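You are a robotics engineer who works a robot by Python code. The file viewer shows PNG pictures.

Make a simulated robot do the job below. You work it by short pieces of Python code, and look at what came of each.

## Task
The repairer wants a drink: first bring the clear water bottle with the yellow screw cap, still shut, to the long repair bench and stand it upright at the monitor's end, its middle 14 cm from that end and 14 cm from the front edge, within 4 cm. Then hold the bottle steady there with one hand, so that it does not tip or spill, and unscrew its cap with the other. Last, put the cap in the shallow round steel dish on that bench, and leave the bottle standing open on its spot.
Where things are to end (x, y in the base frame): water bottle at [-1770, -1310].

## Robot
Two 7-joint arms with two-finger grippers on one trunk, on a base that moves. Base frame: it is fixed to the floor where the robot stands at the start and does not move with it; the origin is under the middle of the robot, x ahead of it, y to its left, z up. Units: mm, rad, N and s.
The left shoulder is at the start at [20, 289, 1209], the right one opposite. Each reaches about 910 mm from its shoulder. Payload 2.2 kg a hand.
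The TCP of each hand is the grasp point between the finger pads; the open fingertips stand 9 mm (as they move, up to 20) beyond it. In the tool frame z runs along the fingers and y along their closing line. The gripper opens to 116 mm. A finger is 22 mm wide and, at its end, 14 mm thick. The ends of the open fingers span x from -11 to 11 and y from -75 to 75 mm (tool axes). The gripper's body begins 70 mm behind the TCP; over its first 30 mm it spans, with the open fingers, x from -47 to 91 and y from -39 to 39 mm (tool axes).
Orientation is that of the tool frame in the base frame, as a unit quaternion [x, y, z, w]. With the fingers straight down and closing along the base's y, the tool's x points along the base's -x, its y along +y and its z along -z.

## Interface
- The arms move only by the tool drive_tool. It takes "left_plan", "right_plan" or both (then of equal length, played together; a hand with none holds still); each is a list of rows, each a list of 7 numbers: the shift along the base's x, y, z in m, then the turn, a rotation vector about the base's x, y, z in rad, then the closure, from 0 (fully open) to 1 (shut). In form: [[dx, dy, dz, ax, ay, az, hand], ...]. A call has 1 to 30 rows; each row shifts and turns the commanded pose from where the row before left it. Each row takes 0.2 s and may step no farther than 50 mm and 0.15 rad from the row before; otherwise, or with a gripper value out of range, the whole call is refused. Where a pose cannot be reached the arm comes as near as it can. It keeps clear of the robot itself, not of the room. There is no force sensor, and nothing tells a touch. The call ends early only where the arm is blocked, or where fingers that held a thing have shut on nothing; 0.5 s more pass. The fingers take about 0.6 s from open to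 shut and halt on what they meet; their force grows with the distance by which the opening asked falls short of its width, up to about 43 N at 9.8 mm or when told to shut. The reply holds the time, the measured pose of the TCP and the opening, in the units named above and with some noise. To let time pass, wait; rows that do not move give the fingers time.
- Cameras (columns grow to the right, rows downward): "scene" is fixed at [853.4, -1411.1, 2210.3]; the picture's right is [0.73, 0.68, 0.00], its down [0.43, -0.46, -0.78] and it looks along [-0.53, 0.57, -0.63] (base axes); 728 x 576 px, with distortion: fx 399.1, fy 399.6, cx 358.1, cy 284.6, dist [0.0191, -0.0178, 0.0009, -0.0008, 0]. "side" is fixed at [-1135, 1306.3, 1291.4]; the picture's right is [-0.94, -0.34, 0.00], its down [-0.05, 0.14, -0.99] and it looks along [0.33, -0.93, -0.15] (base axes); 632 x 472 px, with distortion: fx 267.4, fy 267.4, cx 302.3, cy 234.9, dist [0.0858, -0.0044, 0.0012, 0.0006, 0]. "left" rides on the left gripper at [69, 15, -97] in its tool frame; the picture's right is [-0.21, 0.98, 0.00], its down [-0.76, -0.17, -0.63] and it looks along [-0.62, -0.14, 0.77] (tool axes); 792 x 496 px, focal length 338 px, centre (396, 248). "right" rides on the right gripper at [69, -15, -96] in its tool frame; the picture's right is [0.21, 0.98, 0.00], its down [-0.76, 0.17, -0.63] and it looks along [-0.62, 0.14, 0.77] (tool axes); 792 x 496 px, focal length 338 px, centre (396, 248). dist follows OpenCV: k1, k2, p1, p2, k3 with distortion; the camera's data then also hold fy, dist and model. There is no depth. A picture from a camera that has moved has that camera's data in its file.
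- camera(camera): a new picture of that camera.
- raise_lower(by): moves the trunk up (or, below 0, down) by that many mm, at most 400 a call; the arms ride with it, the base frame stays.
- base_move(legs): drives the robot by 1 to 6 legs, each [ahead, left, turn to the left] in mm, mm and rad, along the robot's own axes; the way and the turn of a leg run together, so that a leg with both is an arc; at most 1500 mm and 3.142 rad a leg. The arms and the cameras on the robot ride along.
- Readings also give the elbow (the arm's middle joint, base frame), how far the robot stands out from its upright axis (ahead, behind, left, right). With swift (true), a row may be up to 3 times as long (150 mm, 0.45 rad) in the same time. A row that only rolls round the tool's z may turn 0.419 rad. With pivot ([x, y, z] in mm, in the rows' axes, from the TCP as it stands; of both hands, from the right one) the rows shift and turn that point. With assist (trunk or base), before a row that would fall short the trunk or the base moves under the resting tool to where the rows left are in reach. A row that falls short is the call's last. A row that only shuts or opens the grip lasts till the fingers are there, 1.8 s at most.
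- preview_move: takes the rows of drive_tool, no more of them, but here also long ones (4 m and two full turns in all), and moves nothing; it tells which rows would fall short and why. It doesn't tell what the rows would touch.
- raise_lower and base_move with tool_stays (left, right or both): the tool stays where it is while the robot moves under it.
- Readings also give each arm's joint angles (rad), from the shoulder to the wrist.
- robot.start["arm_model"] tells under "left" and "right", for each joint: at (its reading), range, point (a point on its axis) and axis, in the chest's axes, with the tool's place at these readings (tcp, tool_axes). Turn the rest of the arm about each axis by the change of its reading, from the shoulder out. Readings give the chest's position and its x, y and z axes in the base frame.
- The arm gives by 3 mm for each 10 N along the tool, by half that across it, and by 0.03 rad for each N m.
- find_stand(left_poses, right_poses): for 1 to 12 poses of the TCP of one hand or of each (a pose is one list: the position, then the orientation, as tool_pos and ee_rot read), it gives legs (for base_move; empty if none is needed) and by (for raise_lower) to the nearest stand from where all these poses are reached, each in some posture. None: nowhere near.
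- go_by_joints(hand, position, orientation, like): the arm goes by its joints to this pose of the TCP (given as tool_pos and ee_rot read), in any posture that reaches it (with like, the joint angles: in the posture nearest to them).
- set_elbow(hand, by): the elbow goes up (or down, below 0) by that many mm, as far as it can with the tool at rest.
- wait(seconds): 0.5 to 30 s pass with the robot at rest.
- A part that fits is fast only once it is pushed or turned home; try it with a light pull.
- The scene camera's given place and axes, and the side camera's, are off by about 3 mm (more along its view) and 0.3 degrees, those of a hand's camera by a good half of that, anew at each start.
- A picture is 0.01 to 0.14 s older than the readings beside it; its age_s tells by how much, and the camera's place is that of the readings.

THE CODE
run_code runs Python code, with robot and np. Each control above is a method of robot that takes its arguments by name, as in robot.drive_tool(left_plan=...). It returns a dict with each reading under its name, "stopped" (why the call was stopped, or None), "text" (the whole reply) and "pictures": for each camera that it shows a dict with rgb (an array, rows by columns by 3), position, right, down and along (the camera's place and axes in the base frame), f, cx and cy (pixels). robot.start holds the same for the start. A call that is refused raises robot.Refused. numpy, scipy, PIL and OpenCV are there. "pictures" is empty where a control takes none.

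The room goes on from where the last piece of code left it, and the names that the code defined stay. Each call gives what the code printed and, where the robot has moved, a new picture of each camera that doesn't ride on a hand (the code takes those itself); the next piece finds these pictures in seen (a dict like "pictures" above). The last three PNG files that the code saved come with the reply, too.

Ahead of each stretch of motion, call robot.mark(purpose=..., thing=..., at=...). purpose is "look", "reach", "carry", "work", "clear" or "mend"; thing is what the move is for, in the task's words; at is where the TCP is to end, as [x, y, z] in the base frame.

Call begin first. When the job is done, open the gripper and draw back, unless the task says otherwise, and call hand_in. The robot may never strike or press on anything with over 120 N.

Request:
begin()

```text
The code runs in /workdir/runs/start0.
time: 0.0
left_tool_pos: [464.4, 95.4, 1104.6]
left_ee_rot: [0.0, 1.0, 0.001, -0.001]
left_width: 114.7
left_joint angles: [2.602, -0.058, 0.494, 1.772, -0.264, -0.878, 0.628]
left_elbow: [232.0, 252.7, 1502.1]
right_tool_pos: [345.7, -205.2, 1205.2]
right_ee_rot: [0.0, 1.0, 0.001, -0.001]
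right_width: 114.6
right_joint angles: [2.967, 0.384, 0.559, 2.143, -0.473, -1.1, 0.764]
right_elbow: [108.7, -410.6, 1542.3]
trunk travel left (down, up): [-352.0, 138.0]
robot x, y, heading: [1.2, 1.5, 0.0]
stands out: [523.0, 274.0, 349.0, 488.0]
chest position: [4.2, -0.9, 1207.3]
chest axes: [[1.0, 0.0, -0.0032], [0.0, 1.0, 0.0011], [0.0032, -0.0011, 1.0]]
at 0 s; pictures: scene, side
```

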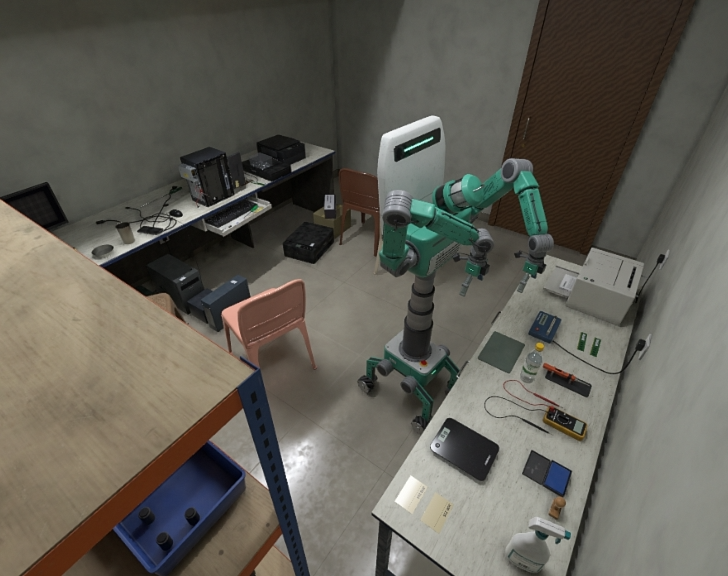

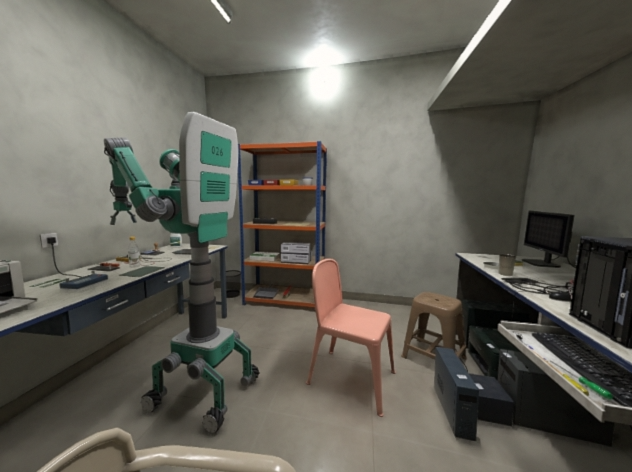

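```python
import json
from PIL import Image
print(robot.start.keys())
print(robot.start['text'])
print(json.dumps(robot.start['arm_model'],default=lambda o:np.round(o,3).tolist()))
P=robot.start['pictures']
for k,v in P.items():
    print(k,{a:(b if a!='rgb' else b.shape) for a,b in v.items()})
def save(pic,name,box=None,s=2):
    im=Image.fromarray(pic['rgb'].astype(np.uint8))
    if box: im=im.crop(box)
    im=im.resize((int(im.width*s),int(im.height*s)),Image.LANCZOS); im.save(name)
L=robot.camera(camera='left'); R=robot.camera(camera='right')
print(L['text'])
print({a:(b if a!='rgb' else b.shape) for a,b in L['pictures']['left'].items()})
save(P['scene'],'scene.png',s=2)
save(L['pictures']['left'],'l.png',s=1.5)
save(R['pictures']['right'],'r.png',s=1.5)
```

```text
dict_keys(['stopped', 'text', 'time', 'left_tool_pos', 'left_ee_rot', 'left_width', 'left_joint angles', 'left_elbow', 'right_tool_pos', 'right_ee_rot', 'right_width', 'right_joint angles', 'right_elbow', 'trunk travel left (down, up)', 'robot x, y, heading', 'stands out', 'chest position', 'chest axes', 'pictures', 'arm_model'])
time: 0.0
left_tool_pos: [464.4, 95.4, 1104.6]
left_ee_rot: [0.0, 1.0, 0.001, -0.001]
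left_width: 114.7
left_joint angles: [2.602, -0.058, 0.494, 1.772, -0.264, -0.878, 0.628]
left_elbow: [232.0, 252.7, 1502.1]
right_tool_pos: [345.7, -205.2, 1205.2]
right_ee_rot: [0.0, 1.0, 0.001, -0.001]
right_width: 114.6
right_joint angles: [2.967, 0.384, 0.559, 2.143, -0.473, -1.1, 0.764]
right_elbow: [108.7, -410.6, 1542.3]
trunk travel left (down, up): [-352.0, 138.0]
robot x, y, heading: [1.2, 1.5, 0.0]
stands out: [523.0, 274.0, 349.0, 488.0]
chest position: [4.2, -0.9, 1207.3]
chest axes: [[1.0, 0.0, -0.0032], [0.0, 1.0, 0.0011], [0.0032, -0.0011, 1.0]]
{"left": {"at": [2.60159, -0.05794, 0.49358, 1.77133, -0.26389, -0.87808, 0.62779], "range": [[-1.15192, 2.96706], [-0.40143, 2.56563], [-2.56563, 2.56563], [0.03491, 2.51327], [-2.86234, 2.86234], [-2.00713, 2.00713], [-3.00197, 3.00197]], "point": [[16.1, 217.0, 0.9], [16.1, 289.9, 0.8], [71.9, 283.7, 94.5], [225.2, 254.4, 298.3], [312.8, 201.0, 253.3], [455.9, 97.6, 108.3], [456.2, 97.5, 53.3]], "axis": [[0.0, -1.0, 0.0011], [-0.8593, 0.0006, 0.5115], [-0.5106, 0.0569, -0.8579], [0.4332, 0.8789, -0.1995], [-0.6261, 0.4527, 0.6348], [-0.5873, -0.8094, -0.0021], [-0.0053, 0.0013, 1.0]], "slides": [false, false, false, false, false, false, false], "tcp": [457.0, 97.3, -99.3], "tool_axes": [[-1.0, -0.0001, -0.0053], [-0.0001, 1.0, -0.0013], [0.0053, -0.0013, -1.0]]}, "right": {"at": [2.96758, 0.38415, 0.5592, 2.14292, -0.47316, -1.09903, 0.76445], "range": [[-1.15192, 2.96706], [-0.40143, 2.56563], [-2.56563, 2.56563], [0.03491, 2.51327], [-2.86234, 2.86234], [-2.00713, 2.00713], [-3.00197, 3.00197]], "point": [[16.1, -214.3, 1.3], [16.1, -287.3, 1.4], [33.3, -328.1, 101.2], [100.7, -407.9, 335.7], [188.9, -343.2, 312.0], [336.4, -202.5, 208.8], [336.7, -202.5, 153.8]], "axis": [[0.0, -1.0, 0.0011], [0.9854, -0.0002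, -0.17], [0.1576, -0.3738, 0.914], [-0.4688, 0.7863, 0.4024], [0.6454, 0.616, -0.4518], [0.6921, -0.7218, 0.0046], [0.0054, -0.0012, -1.0]], "slides": [false, false, false, false, false, false, false], "tcp": [337.5, -202.7, 1.2], "tool_axes": [[-1.0, 0.0, -0.0054], [0.0, 1.0, -0.0012], [0.0054, -0.0012, -1.0]]}}
scene {'position': array([  853.4, -1411.1,  2210.3]), 'right': array([0.731 , 0.6824, 0.    ]), 'down': array([ 0.4283, -0.4589, -0.7784]), 'along': array([-0.5312,  0.5691, -0.6277]), 'f': 399.1, 'cx': 358.1, 'cy': 284.6, 'fy': 399.6, 'dist': array([ 0.0191, -0.0178,  0.0009, -0.0008,  0.    ]), 'model': 'radial', 'age_s': 0.03, 'rgb': (576, 728, 3)}
right {'position': array([ 275.8, -220.4, 1301.4]), 'right': array([-0.2156,  0.9765,  0.0016]), 'down': array([0.7568, 0.166 , 0.6321]), 'along': array([ 0.617 ,  0.1376, -0.7748]), 'f': 337.5, 'cx': 396.0, 'cy': 248.0, 'age_s': 0.038, 'rgb': (496, 792, 3)}
left {'position': array([ 394.9,  109.9, 1200.8]), 'right': array([2.131e-01, 9.770e-01, 8.000e-04]), 'down': array([ 0.7574, -0.1657,  0.6315]), 'along': array([ 0.6171, -0.1341, -0.7753]), 'f': 337.5, 'cx': 396.0, 'cy': 248.0, 'age_s': 0.053, 'rgb': (496, 792, 3)}
side {'position': array([-1135. ,  1306.3,  1291.4]), 'right': array([-0.941 , -0.3385,  0.    ]), 'down': array([-0.052 ,  0.1446, -0.9881]), 'along': array([ 0.3345, -0.9298, -0.1537]), 'f': 267.4, 'cx': 302.3, 'cy': 234.9, 'fy': 267.4, 'dist': array([ 0.0858, -0.0044,  0.0012,  0.0006,  0.    ]), 'model': 'radial', 'age_s': 0.035, 'rgb': (472, 632, 3)}
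taken
{'position': array([ 394.9,  109.9, 1200.8]), 'right': array([2.131e-01, 9.770e-01, 8.000e-04]), 'down': array([ 0.7574, -0.1657,  0.6315]), 'along': array([ 0.6171, -0.1341, -0.7753]), 'f': 337.5, 'cx': 396.0, 'cy': 248.0, 'age_s': 0.053, 'rgb': (496, 792, 3)}
at 0 s; pictures: scene.png, l.png, r.png
```

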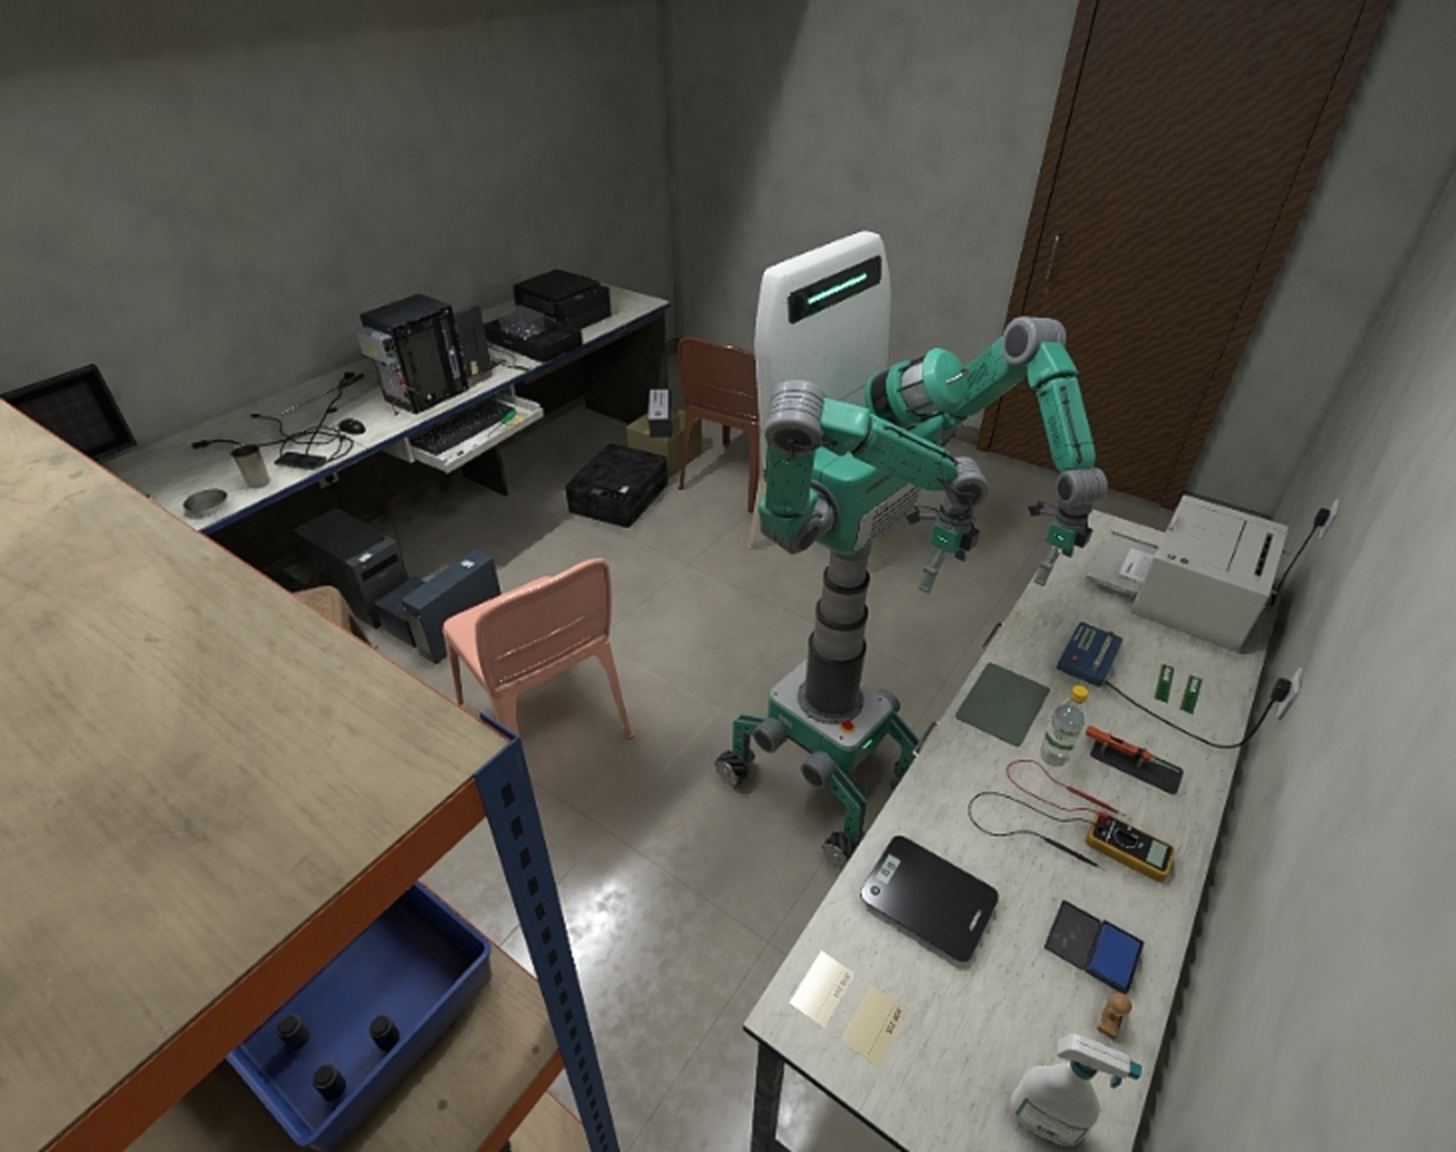

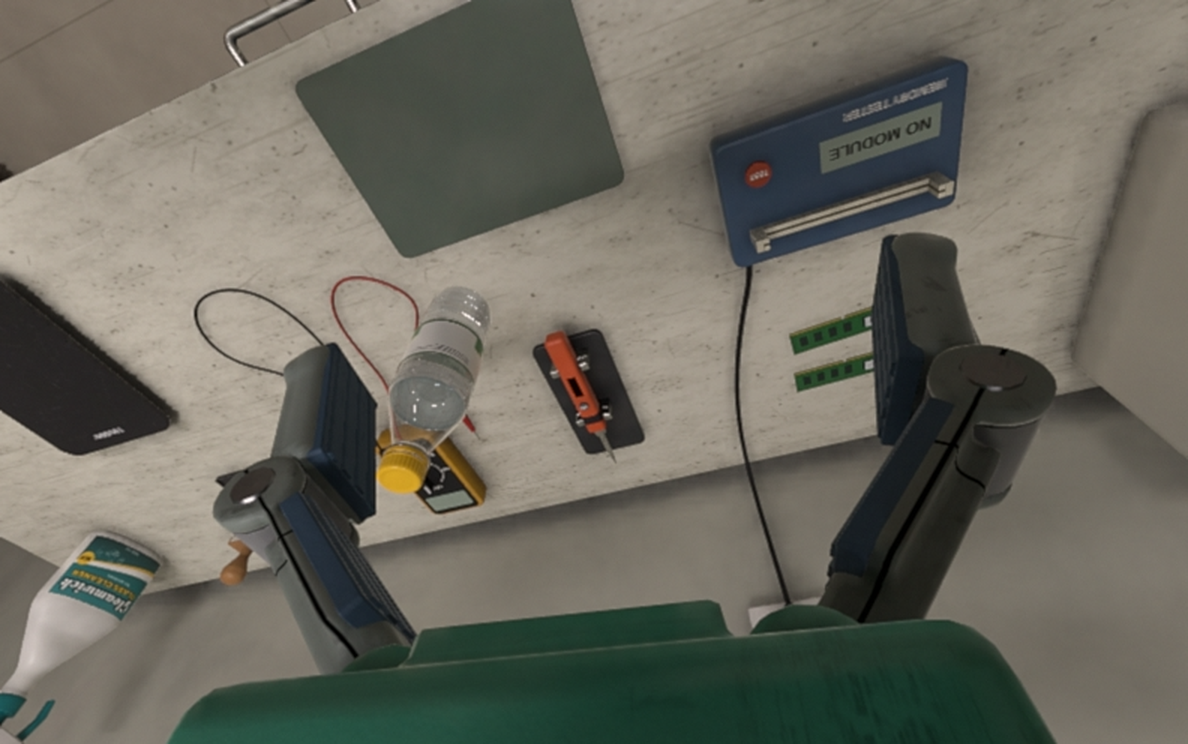

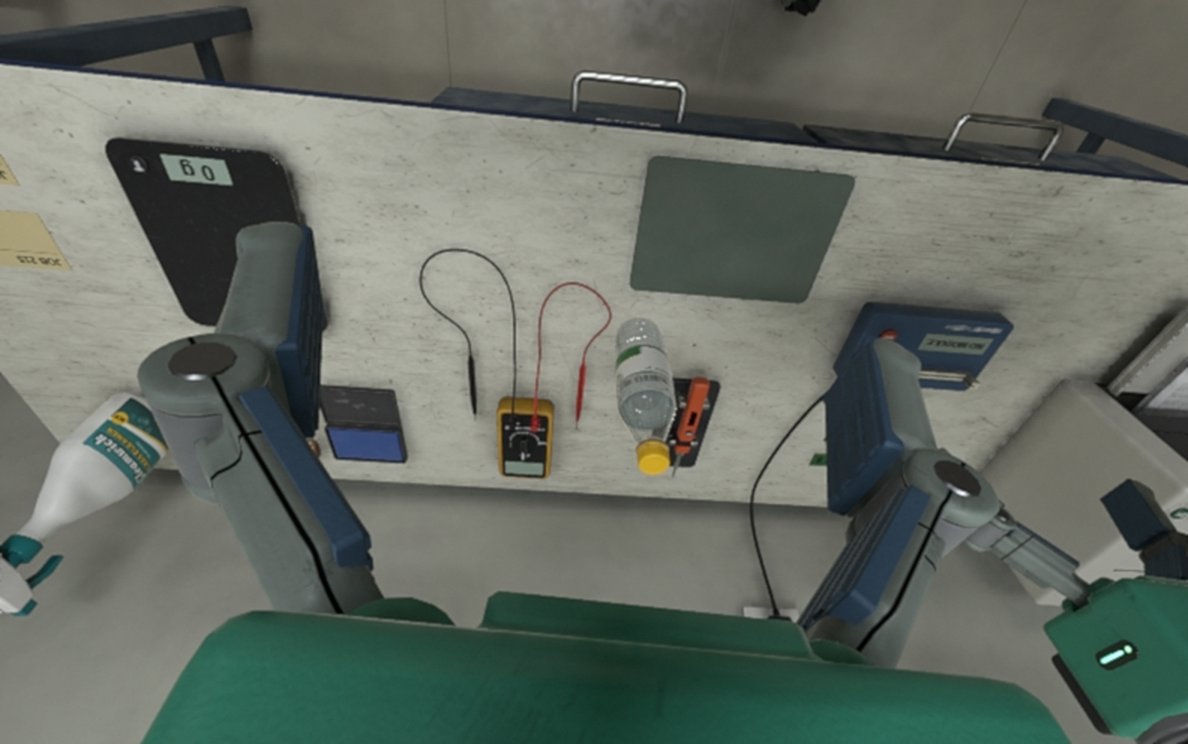

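```python
import cv2
from scipy.spatial.transform import Rotation as Rot
def ray(p,u,v):
    K=np.array([[p['f'],0,p['cx']],[0,p.get('fy',p['f']),p['cy']],[0,0,1]])
    d=p.get('dist',np.zeros(5))
    x,y=cv2.undistortPointsIter(np.array([[[u,v]]],float),K,np.array(d,float),None,None,(3,100,1e-10))[0,0]
    r=x*p['right']+y*p['down']+p['along']
    return np.array(p['position'],float),r/np.linalg.norm(r)
def proj(p,X):
    X=np.atleast_2d(np.array(X,float))-p['position']
    C=np.stack([X@p['right'],X@p['down'],X@p['along']],1)
    K=np.array([[p['f'],0,p['cx']],[0,p.get('fy',p['f']),p['cy']],[0,0,1]])
    uv,_=cv2.projectPoints(C,np.zeros(3),np.zeros(3),K,np.array(p.get('dist',np.zeros(5)),float))
    return uv[:,0]
def onz(p,u,v,z):
    o,r=ray(p,u,v); return o+r*(z-o[2])/r[2]
def tri(obs):
    A=np.zeros((3,3));b=np.zeros(3);rs=[]
    for p,u,v in obs:
        o,r=ray(p,u,v);M=np.eye(3)-np.outer(r,r);A+=M;b+=M@o;rs.append((o,M))
    X=np.linalg.solve(A,b)
    return X.round(1),[round(float(np.linalg.norm(M@(X-o))),1) for o,M in rs]
S0=P['scene'];D0=P['side'];L0=L['pictures']['left'];R0=R['pictures']['right']
def crop(pic,box,s):
    im=Image.fromarray(pic['rgb'].astype(np.uint8)).crop(box)
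    return im.resize((int(im.width*s),int(im.height*s)),Image.BICUBIC)
def hcat(ims,name):
    W=sum(i.width for i in ims);H=max(i.height for i in ims)
    o=Image.new('RGB',(W,H));x=0
    for i in ims:o.paste(i,(x,0));x+=i.width
    o.save(name)
hcat([crop(S0,(505,330,565,395),8),crop(L0,(240,180,340,340),5),crop(R0,(395,200,465,330),6)],'a.png')
save(S0,'b.png',(0,160,340,400),4)
save(D0,'c.png',(290,190,632,450),4)
print(tri([(S0,540,345.5),(L0,266.5,315),(R0,435.5,308)]))
```

```text
(array([632.3, -78.5, 977.5]), [3.9, 1.9, 4.0])
at 0 s; pictures: a.png, b.png, c.png
```

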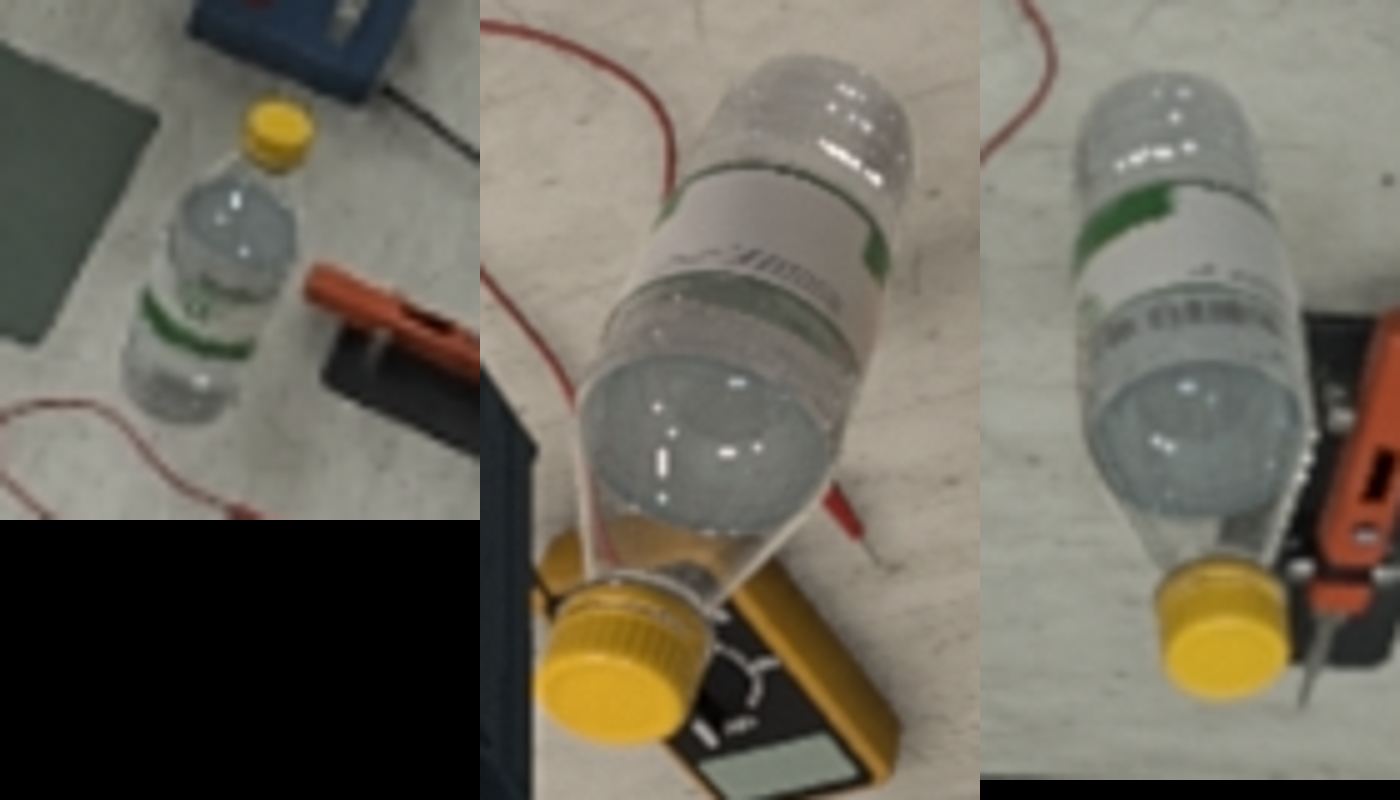

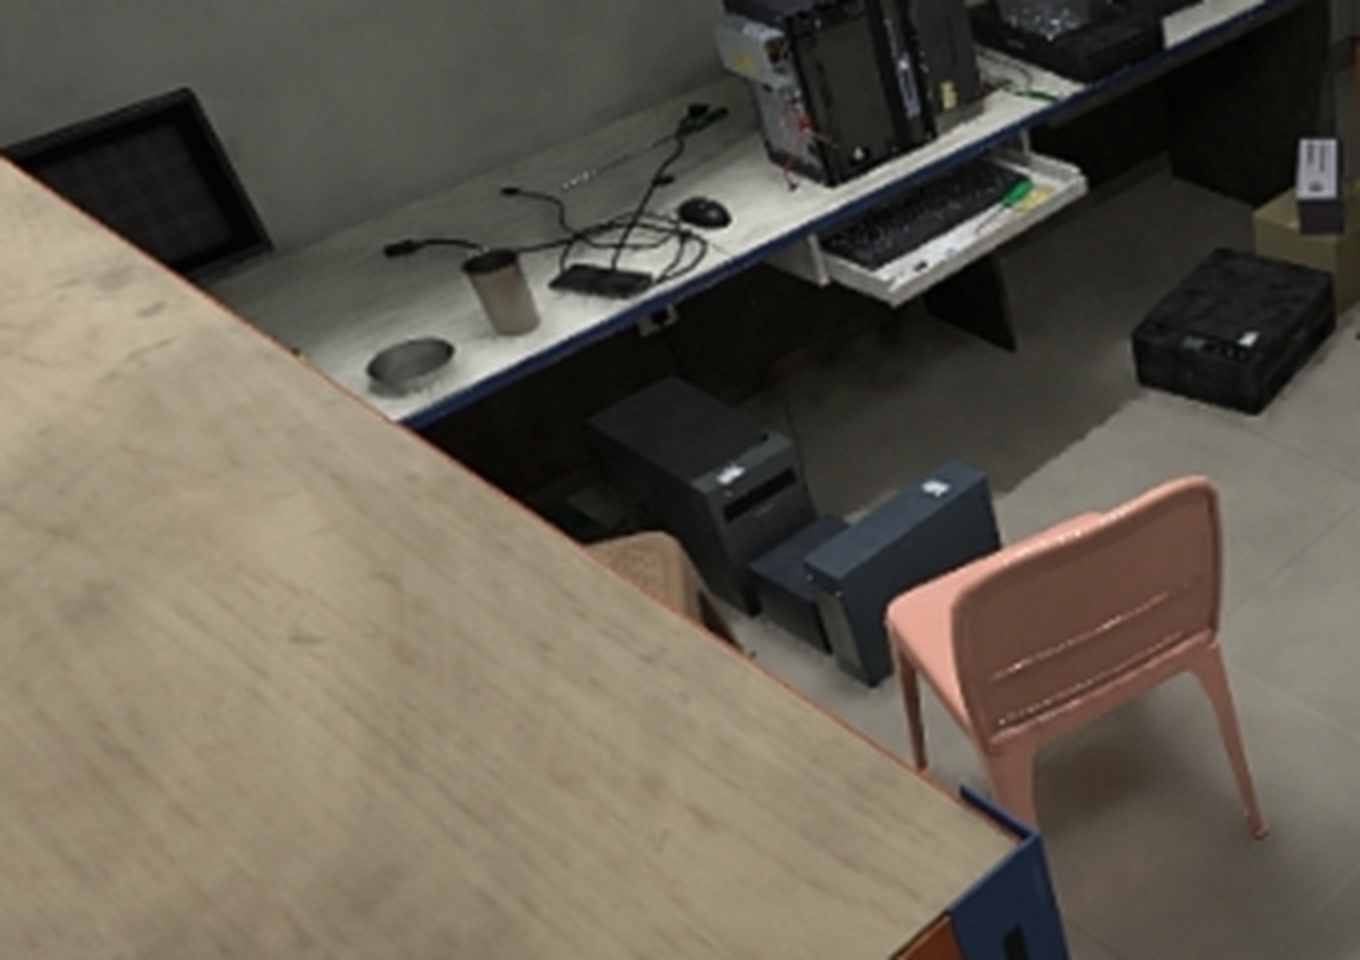

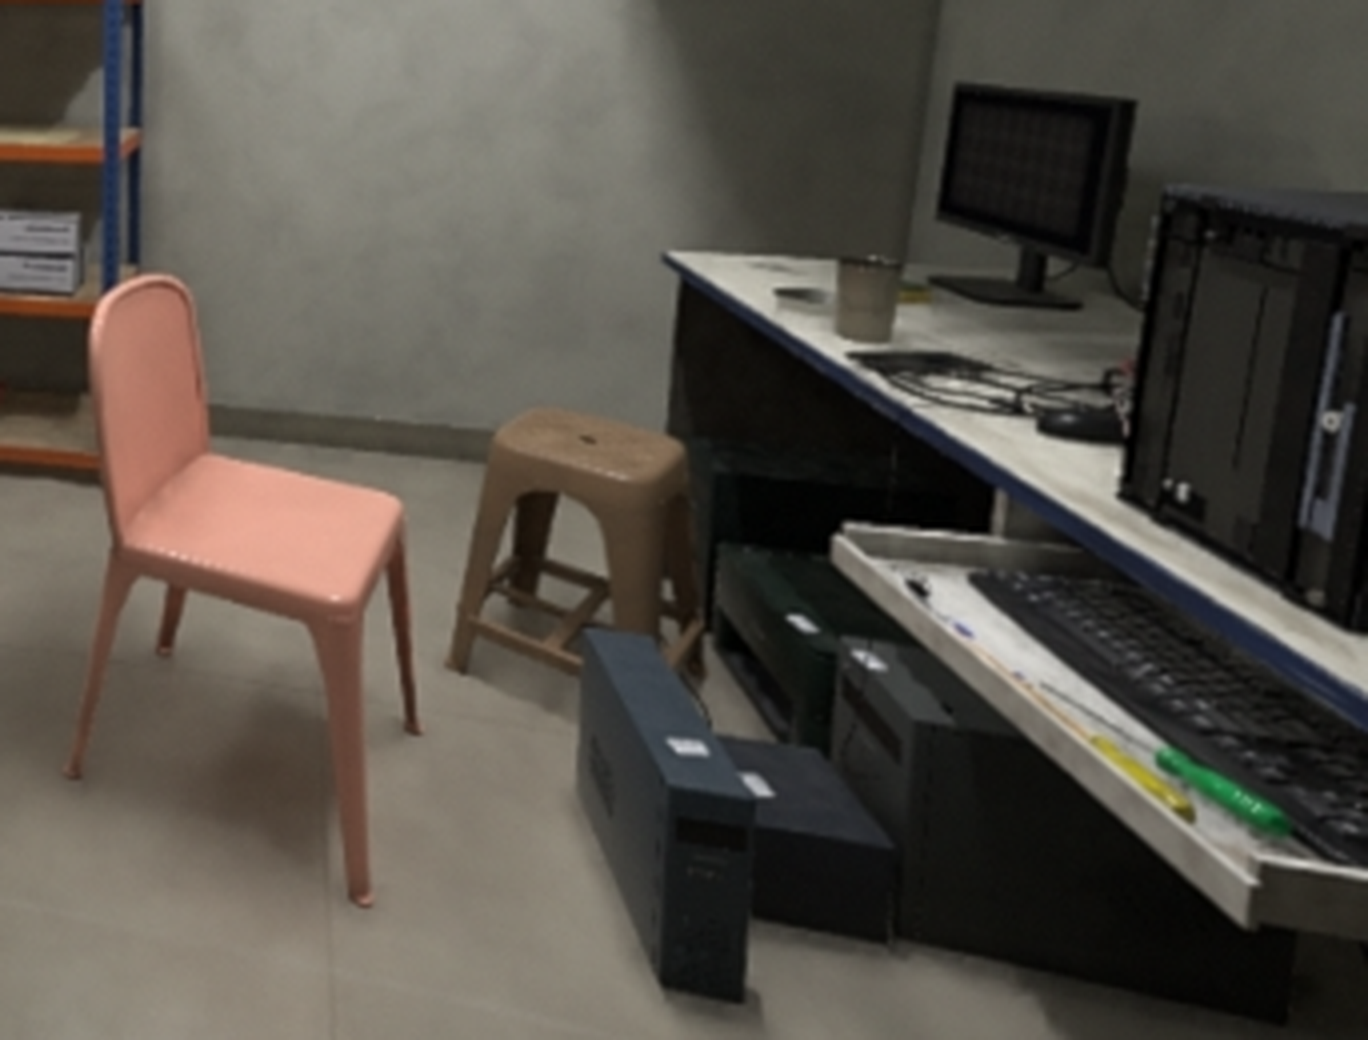

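```python
def c2(u,v,box,s): return (box[0]+(u+.5)/s-.5, box[1]+(v+.5)/s-.5)
sd=lambda u,v:c2(u,v,(290,190),4); sc=lambda u,v:c2(u,v,(0,160),4)
for n,(u,v) in dict(ch1=(72,777),ch2=(362,905),ch3=(413,735),ch4=(165,657),st1=(457,672),st2=(520,603),st3=(700,682),pc1=(665,988),pc2=(745,1000),pc3=(580,790)).items():
    print(n,onz(D0,*sd(u,v),0).round())
print('chair scene',onz(S0,*sc(1260,836),0).round())
print('cup base',tri([(S0,*sc(515,322)),(D0,*sd(864,335))]))
print('cup top',tri([(S0,*sc(491,261)),(D0,*sd(869,261))]))
print('dish',tri([(S0,*sc(411,360)),(D0,*sd(808,292))]))
print('tray',tri([(S0,*sc(893,293)),(D0,*sd(835,537))]))
for z in (740,750,760,780): print('corner',z,onz(D0,*sd(665,254),z).round())
for n,(u,v) in dict(sh1=(318,309),sh2=(243,304),wall=(400,304),wall2=(345,299)).items(): print(n,onz(D0,u,v,0).round())
print('shelf top',tri([(S0,258,369.5),(D0,319,142)]))
print('mat',tri([(L0,622/1.5,182/1.5),(R0,806/1.5,302/1.5),(S0,1050/2,683/2)]),tri([(L0,403/1.5,258/1.5),(R0,630/1.5,289/1.5),(S0,1019/2,745/2)]))
print('bench corner',onz(S0,743/2,1026/2,750), onz(S0,1092/2,512/2,750))
for u,v in [(733,785),(837,862)]: print('wheel',onz(S0,u/2,v/2,0).round())
for u,v in [(150,412),(212,432),(249,385)]: print('wheel',onz(D0,u,v,0).round())
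save(D0,'a.png',(200,110,480,380),4)
save(D0,'b.png',(430,200,590,310),8)
save(D0,'c.png',(60,90,300,450),3)
```

```text
ch1 [-595. -300.    0.]
ch2 [-1072.  -207.     0.]
ch3 [-1136.  -620.     0.]
ch4 [-665. -684.    0.]
st1 [-1212.  -847.     0.]
st2 [-1345. -1166.     0.]
st3 [-1643.  -996.     0.]
pc1 [-1451.  -225.     0.]
pc2 [-1543.  -247.     0.]
pc3 [-1395.  -583.     0.]
chair scene [-602. -297.    0.]
cup base (array([-1787.2,  -802.4,   769.9]), [6.2, 6.2])
cup top (array([-1781.5,  -801.7,   890.3]), [3.3, 3.3])
dish (array([-1754. ,  -970.2,   794.8]), [3.8, 3.8])
tray (array([-1603.3,  -237. ,   652.5]), [3.6, 3.6])
corner 740 [-1626. -1489.   740.]
corner 750 [-1617. -1438.   750.]
corner 760 [-1608. -1387.   760.]
corner 780 [-1590. -1286.   780.]
sh1 [ -329. -1456.     0.]
sh2 [  543. -1295.     0.]
wall [-1188. -1934.     0.]
wall2 [ -560. -1847.     0.]
shelf top (array([ -120.1, -1124.6,  1544.8]), [357.0, 357.0])
mat (array([533.9, 101.3, 786.4]), [2.4, 8.3, 6.4]) (array([ 564.4, -108.2,  774.5]), [1.9, 4.5, 3.1])
bench corner [ 494.20148482 -958.99028581  750.        ] [295.70774774 944.25921161 750.        ]
wheel [-203. -198.    0.]
wheel [ 213. -188.    0.]
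wheel [219. 207.   0.]
wheel [-218.  208.    0.]
wheel [-223. -159.    0.]
at 0 s; pictures: a.png, b.png, c.png
```

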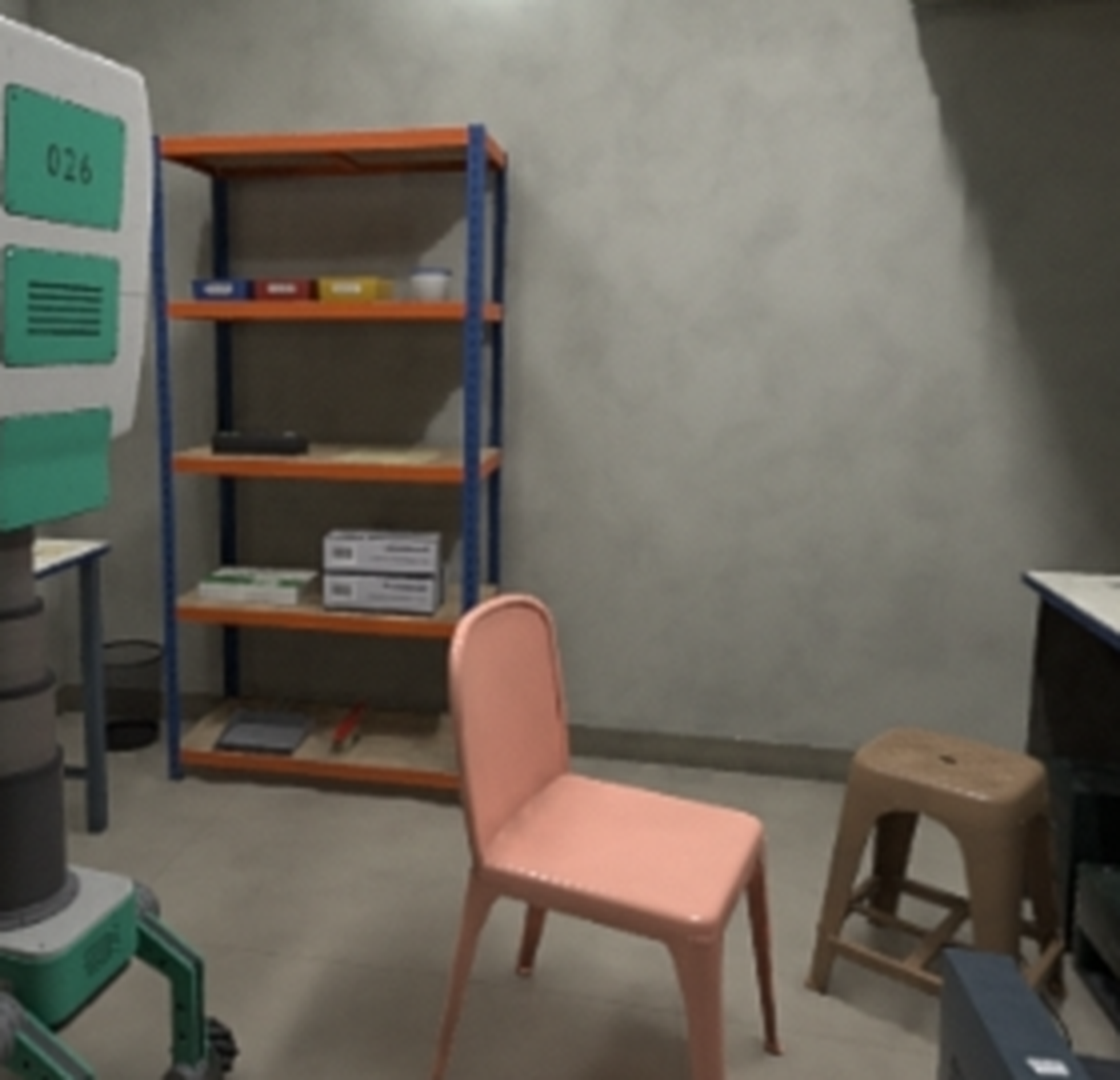

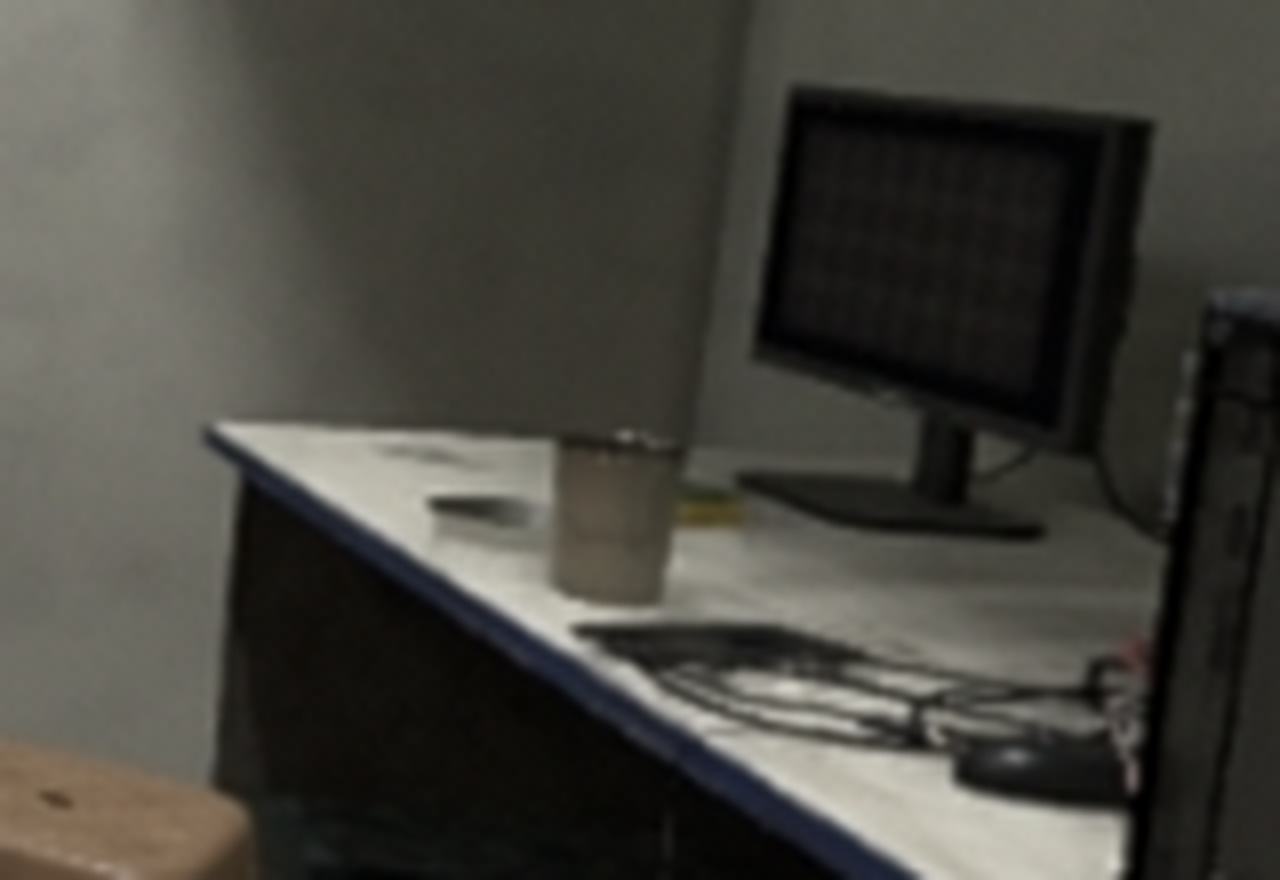

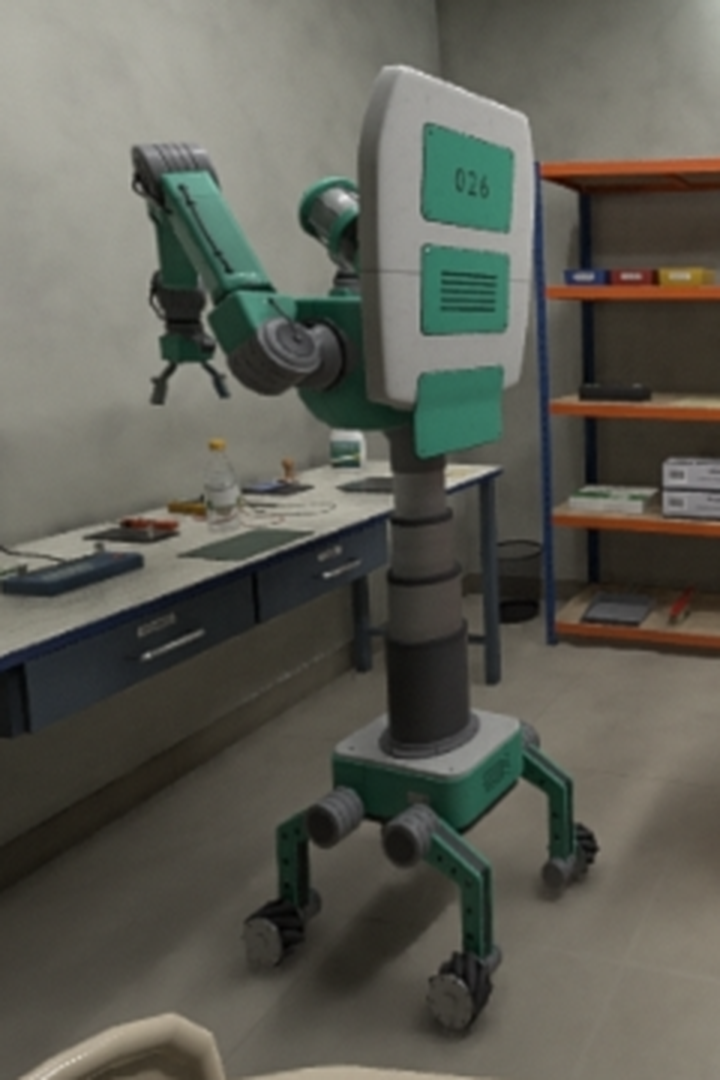

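```python
print('cap top',tri([(S0,539.4,344.7),(L0,266.0,318.6),(R0,435.2,309.1)]),tri([(L0,266.0,318.6),(R0,435.2,309.1)]))
print('water',tri([(S0,*c2(238,225,(505,330),8)),(L0,*c2(710-480,445,(240,180),5)),(R0,*c2(1197-980,438,(395,200),6))]))
hcat([crop(L0,(180,0,440,200),3),crop(R0,(400,90,590,220),4)],'a.png')
hcat([crop(S0,(340,320,480,450),5),crop(D0,(130,320,270,440),5)],'b.png')
save(S0,'c.png',(470,320,540,385),10)
```

```text
cap top (array([630.9, -79. , 981.4]), [3.4, 2.8, 4.7]) (array([637.5, -81.1, 974.8]), [0.7, 0.7])
water (array([632.3, -79.5, 903.8]), [2.6, 3.1, 4.1])
at 0 s; pictures: a.png, b.png, c.png
```

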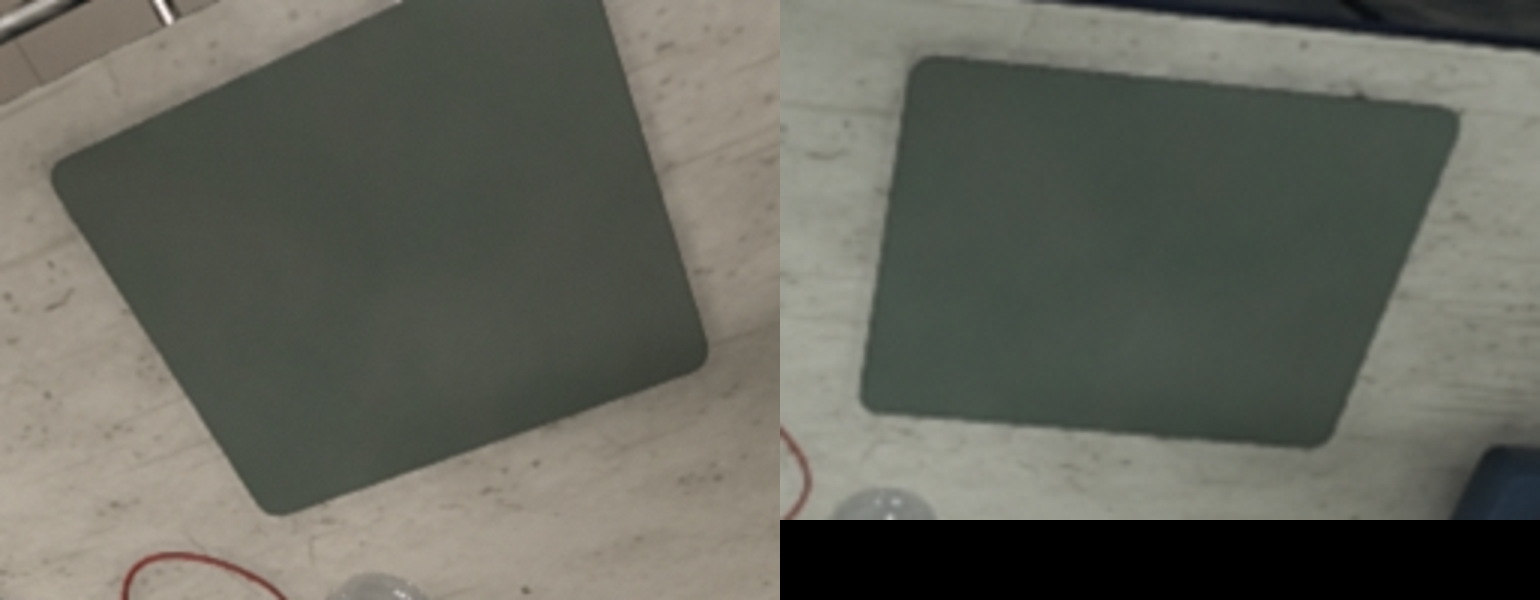

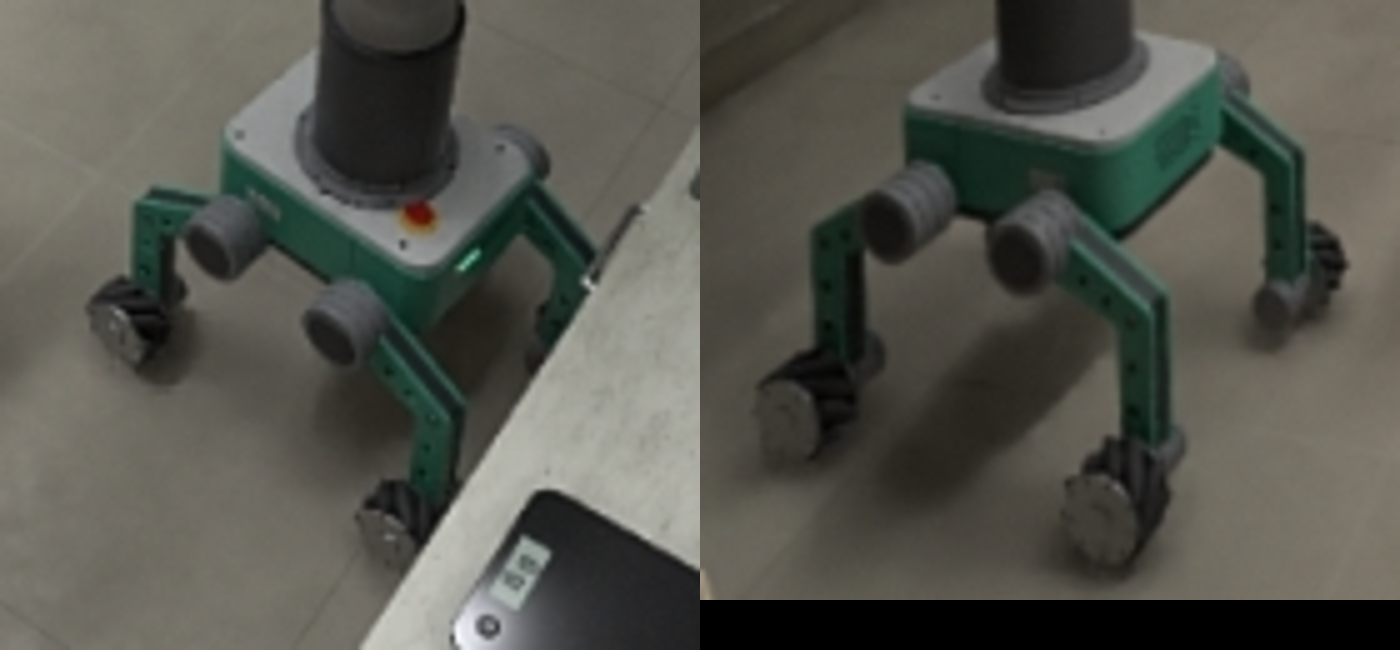

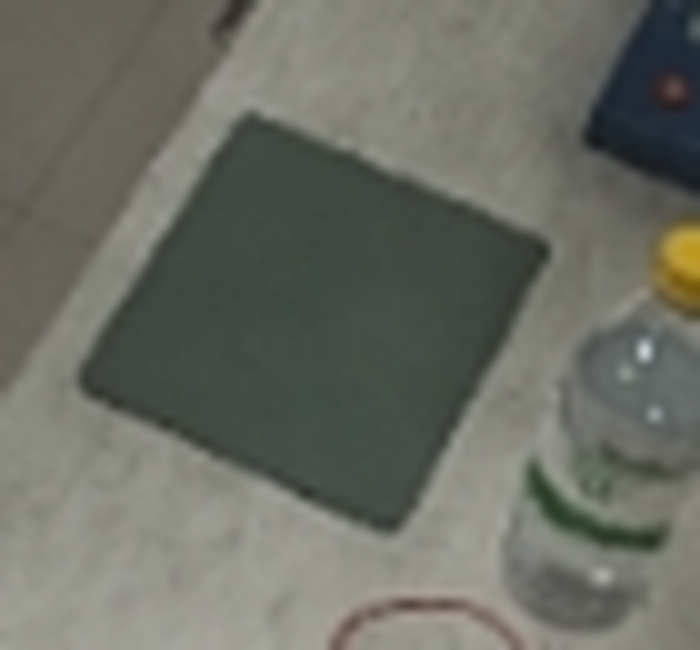

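```python
l=lambda u,v:c2(u,v,(180,0),3); r=lambda u,v:c2(u-780,v,(400,90),4); s_=lambda u,v:c2(u,v,(470,320),10)
obs=[[(L0,*l(53,170)),(R0,*r(914,61)),(S0,*s_(80,385))],
[(L0,*l(272,514)),(R0,*r(865,408)),(S0,*s_(395,533))],
[(L0,*l(705,361)),(R0,*r(1327,443)),(S0,*s_(550,247))],
[(R0,*r(1457,113)),(S0,*s_(247,113))]]
for o in obs: print(tri(o),tri(o[:2]),tri(o[-2:]),tri([o[0],o[-1]]))
for u,v in [(115,333),(385,537)]: print(onz(S0,*c2(u,v,(340,320),5),52).round())
for u,v in [(785,422),(1100,519)]: print(onz(D0,*c2(u-700,v,(130,320),5),52).round())
AM=robot.start['arm_model']
def fk(hand,q):
    m=AM[hand];Rm=np.eye(3);t=np.zeros(3);pts=[];axs=[]
    for i in range(7):
        p=np.array(m['point'][i]);a=np.array(m['axis'][i]);a=a/np.linalg.norm(a)
        pts.append(Rm@p+t);axs.append(Rm@a)
        Ri=Rot.from_rotvec(a*(q[i]-m['at'][i])).as_matrix()
        t=t+Rm@(p-Ri@p);Rm=Rm@Ri
    return Rm@np.array(m['tcp'])+t, Rm@np.array(m['tool_axes']).T, np.array(pts), np.array(axs)
def ik(hand,p,Rm,q0,it=60):
    q=np.array(q0,float);rg=np.array(AM[hand]['range'])
    for _ in range(it):
        x,Rc,pts,axs=fk(hand,q)
        e=np.r_[(p-x)/300,Rot.from_matrix(Rm@Rc.T).as_rotvec()]
        if np.linalg.norm(e)<1e-4:break
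        J=np.vstack([np.cross(axs,x-pts).T/300,axs.T])
        dq=J.T@np.linalg.solve(J@J.T+1e-3*np.eye(6),e)
        act=((q<=rg[:,0]+1e-6)&(dq<0))|((q>=rg[:,1]-1e-6)&(dq>0))
        if act.any():
            J[:,act]=0;dq=J.T@np.linalg.solve(J@J.T+1e-3*np.eye(6),e)
        q=np.clip(q+dq*min(1,0.3/(abs(dq).max()+1e-9)),rg[:,0],rg[:,1])
    return q,np.linalg.norm(e),pts[3]
def Rside(yaw,tilt,up=True):
    z=np.array([np.cos(yaw)*np.cos(tilt),np.sin(yaw)*np.cos(tilt),-np.sin(tilt)])
    y=np.array([-np.sin(yaw),np.cos(yaw),0])*(-1 if up else 1)
    return np.stack([np.cross(y,z),y,z],1)
np.set_printoptions(precision=3,suppress=True,linewidth=160)
rng=np.random.default_rng(0)
ch=np.array([4.2,-0.9,1207.3])
for up in (True,False):
  for yaw in (-30,-45):
    print('up',up,yaw);sol=[]
    for k in range(25):
        rg=np.array(AM['left']['range']);q,e,el=ik('left',np.array([633,-80,860])-ch,Rside(np.radians(yaw),0 if up else 0.35,up),rng.uniform(rg[:,0],rg[:,1]))
        if e<1e-3: sol.append(np.r_[q,el])
    for s in sorted(sol,key=lambda s:s[-1]): print(s[:7],s[7:].round())
```

```text
(array([ 416.5, -126.8,  769.3]), [3.0, 4.7, 3.1]) (array([ 418.3, -129.6,  758.5]), [0.7, 0.7]) (array([ 415.4, -130.6,  775.7]), [2.7, 2.7]) (array([ 417. , -123.7,  770.7]), [1.3, 1.3])
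(array([ 563.9, -107.1,  770.9]), [2.5, 3.9, 2.4]) (array([ 567.8, -109.1,  762.2]), [1.1, 1.1]) (array([ 562.4, -109.5,  774. ]), [2.6, 2.6]) (array([ 564.1, -104.7,  772.3]), [0.8, 0.8])
(array([537.2, 102.4, 772.5]), [1.8, 4.4, 3.1]) (array([539.5, 103. , 764.7]), [2.1, 2.1]) (array([536.3, 102.5, 772. ]), [3.7, 3.7]) (array([538.1, 102.8, 776. ]), [0.2, 0.2])
(array([388.1,  76.5, 780.5]), [3.5, 3.5]) (array([388.1,  76.5, 780.5]), [3.5, 3.5]) (array([388.1,  76.5, 780.5]), [3.5, 3.5]) (array([388.1,  76.5, 780.5]), [3.5, 3.5])
[-230. -207.   52.]
[ 204. -203.   52.]
[234. 214.  52.]
[-209.  214.   52.]
up True -30
[ 0.367 -0.169  2.566  1.187 -1.283  0.073  1.347] [ 169.  212. -322.]
[ 0.367 -0.169  2.566  1.187 -1.284  0.073  1.348] [ 169.  212. -322.]
[ 0.558  0.024  2.149  1.186  1.878 -0.358 -1.392] [ 225.  272. -299.]
[ 0.818  0.119  1.692  1.186  2.081 -0.633 -1.144] [ 286.  302. -245.]
[ 0.905  0.123  1.546  1.186 -0.99   0.713  2.075] [ 303.  303. -225.]
[ 1.13   0.073  1.16   1.187 -0.787  0.906  2.291] [ 342.  288. -165.]
[ 1.502 -0.359  0.269  1.187 -0.187  1.203  2.912] [351. 154. -51.]
up True -45
[ 0.524  0.017  2.348  1.144  2.426  0.099 -2.05 ] [ 218.  274. -303.]
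[ 0.535  0.028  2.322  1.144 -0.547 -0.089  0.947] [ 221.  277. -301.]
[ 0.58   0.066  2.223  1.144 -2.833  0.081 -2.959] [ 233.  289. -293.]
[ 0.583  0.068  2.217  1.144 -2.786  0.082 -3.001] [ 234.  290. -293.]
[ 0.64   0.106  2.1    1.144 -2.133  0.13   2.735] [ 248.  301. -282.]
[ 0.792  0.167  1.812  1.144  1.514 -0.299 -0.657] [ 281.  320. -249.]
[ 0.998  0.179  1.441  1.144  1.797 -0.517 -0.61 ] [ 320.  324. -199.]
[ 1.266  0.07   0.928  1.144 -1.03   0.805  2.719] [ 359.  290. -125.]
[ 1.29   0.051  0.876  1.144 -0.998  0.834  2.743] [ 361.  284. -118.]
[ 1.354 -0.01   0.731  1.144 -0.904  0.911  2.815] [367. 265. -99.]
[ 1.513 -0.365  0.107  1.144  2.681 -1.178  0.048] [353. 157. -49.]
[ 1.515 -0.38   0.082  1.144  2.7   -1.185  0.065] [351. 152. -48.]
up False -30
[ 1.121  0.149  1.404  1.332 -0.215  0.717 -1.492] [ 343.  313. -161.]
[ 1.216  0.126  1.259  1.332 -0.204  0.739 -1.338] [ 355.  306. -134.]
[ 1.423  0.019  0.928  1.332 -0.161  0.785 -0.981] [374. 272. -70.]
[ 1.549 -0.101  0.697  1.332 -0.117  0.811 -0.722] [376. 233. -30.]
[ 1.711 -0.401  0.27   1.332 -0.013  0.836 -0.222] [349. 140.  18.]
[ 1.711 -0.401  0.27   1.332 -0.013  0.836 -0.222] [349. 140.  18.]
[ 1.711 -0.401  0.27   1.332 -0.013  0.836 -0.222] [349. 140.  18.]
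up False -45
[ 0.483 -0.089  2.566  1.295  0.543  0.564  2.773] [ 208.  240. -306.]
[ 1.183  0.205  1.341  1.295 -0.314  0.382 -1.412] [ 349.  334. -142.]
[ 1.242  0.189  1.245  1.295 -0.38   0.404 -1.252] [ 357.  329. -125.]
[ 1.389  0.118  0.995  1.295  2.643 -0.479  2.261] [372. 307. -81.]
[ 1.444  0.079  0.895  1.295  2.617 -0.514  2.393] [376. 294. -64.]
[ 1.713 -0.401  0.13   1.295 -0.447  0.815  0.113] [351. 144.  19.]
[ 1.714 -0.401  0.129  1.295 -0.447  0.815  0.114] [351. 144.  19.]
at 0 s; pictures: none, as the robot has not moved
```

```python
from scipy.interpolate import CubicSpline, PchipInterpolator
from scipy.spatial.transform import Slerp
def pose(st,h): return np.array(st[h+'_tool_pos'],float),Rot.from_quat(st[h+'_ee_rot'])
def bez(ps,t):
    ps=[np.array(p,float) for p in ps]
    while len(ps)>1: ps=[a+(b-a)*t for a,b in zip(ps[:-1],ps[1:])]
    return ps[0]
def ease(n,ramp=3):
    w=np.array([min(1,(i+.6)/ramp,(n-i-.4)/ramp) for i in range(n)]);return np.r_[0,np.cumsum(w)/w.sum()]
def rows(ps,Ra,Rb,g0,g1=None,n=None,vmax=40,wmax=0.12,ramp=3,rspan=(0,1)):
    if g1 is None:g1=g0
    T=np.linspace(0,1,200);C=np.array([bez(ps,t) for t in T]);S=np.r_[0,np.cumsum(np.linalg.norm(np.diff(C,axis=0),axis=1))]+T*1e-6
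    rv=(Rb*Ra.inv()).as_rotvec()
    for k in ([n] if n else range(1,60)):
        e=ease(k,ramp);er=np.clip((e-rspan[0])/(rspan[1]-rspan[0]),0,1)
        if n or (np.diff(e).max()*S[-1]<=vmax and np.diff(er).max()*np.linalg.norm(rv)<=wmax):break
    X=np.array([bez(ps,t) for t in np.interp(e*S[-1],S,T)])
    return [[*map(float,(X[i+1]-X[i])/1000),*map(float,rv*(er[i+1]-er[i])),float(g0+(g1-g0)*(i+1)/k)] for i in range(k)]
def brief(st):
    print('stopped',st['stopped']);print(st['text'])
st=robot.start
B=np.array([633,-80,870.])
Rg=Rot.from_matrix(Rside(np.radians(-40),np.radians(20),False))
pre=B-105*Rg.as_matrix()[:,2]
p,Rc=pose(st,'left')
plan=rows([p,pre-70*Rg.as_matrix()[:,2]+[0,0,30],pre],Rc,Rg,0)
print(len(plan),pre)
pv=robot.preview_move(left_plan=plan+rows([pre,B],Rg,Rg,0));print(pv)
```

```text
15 [557.416 -16.578 905.912]
{'stopped': None, 'text': 'every row is in reach', 'every row is in reach': '', 'pictures': {}}
at 0 s; pictures: scene, side
```

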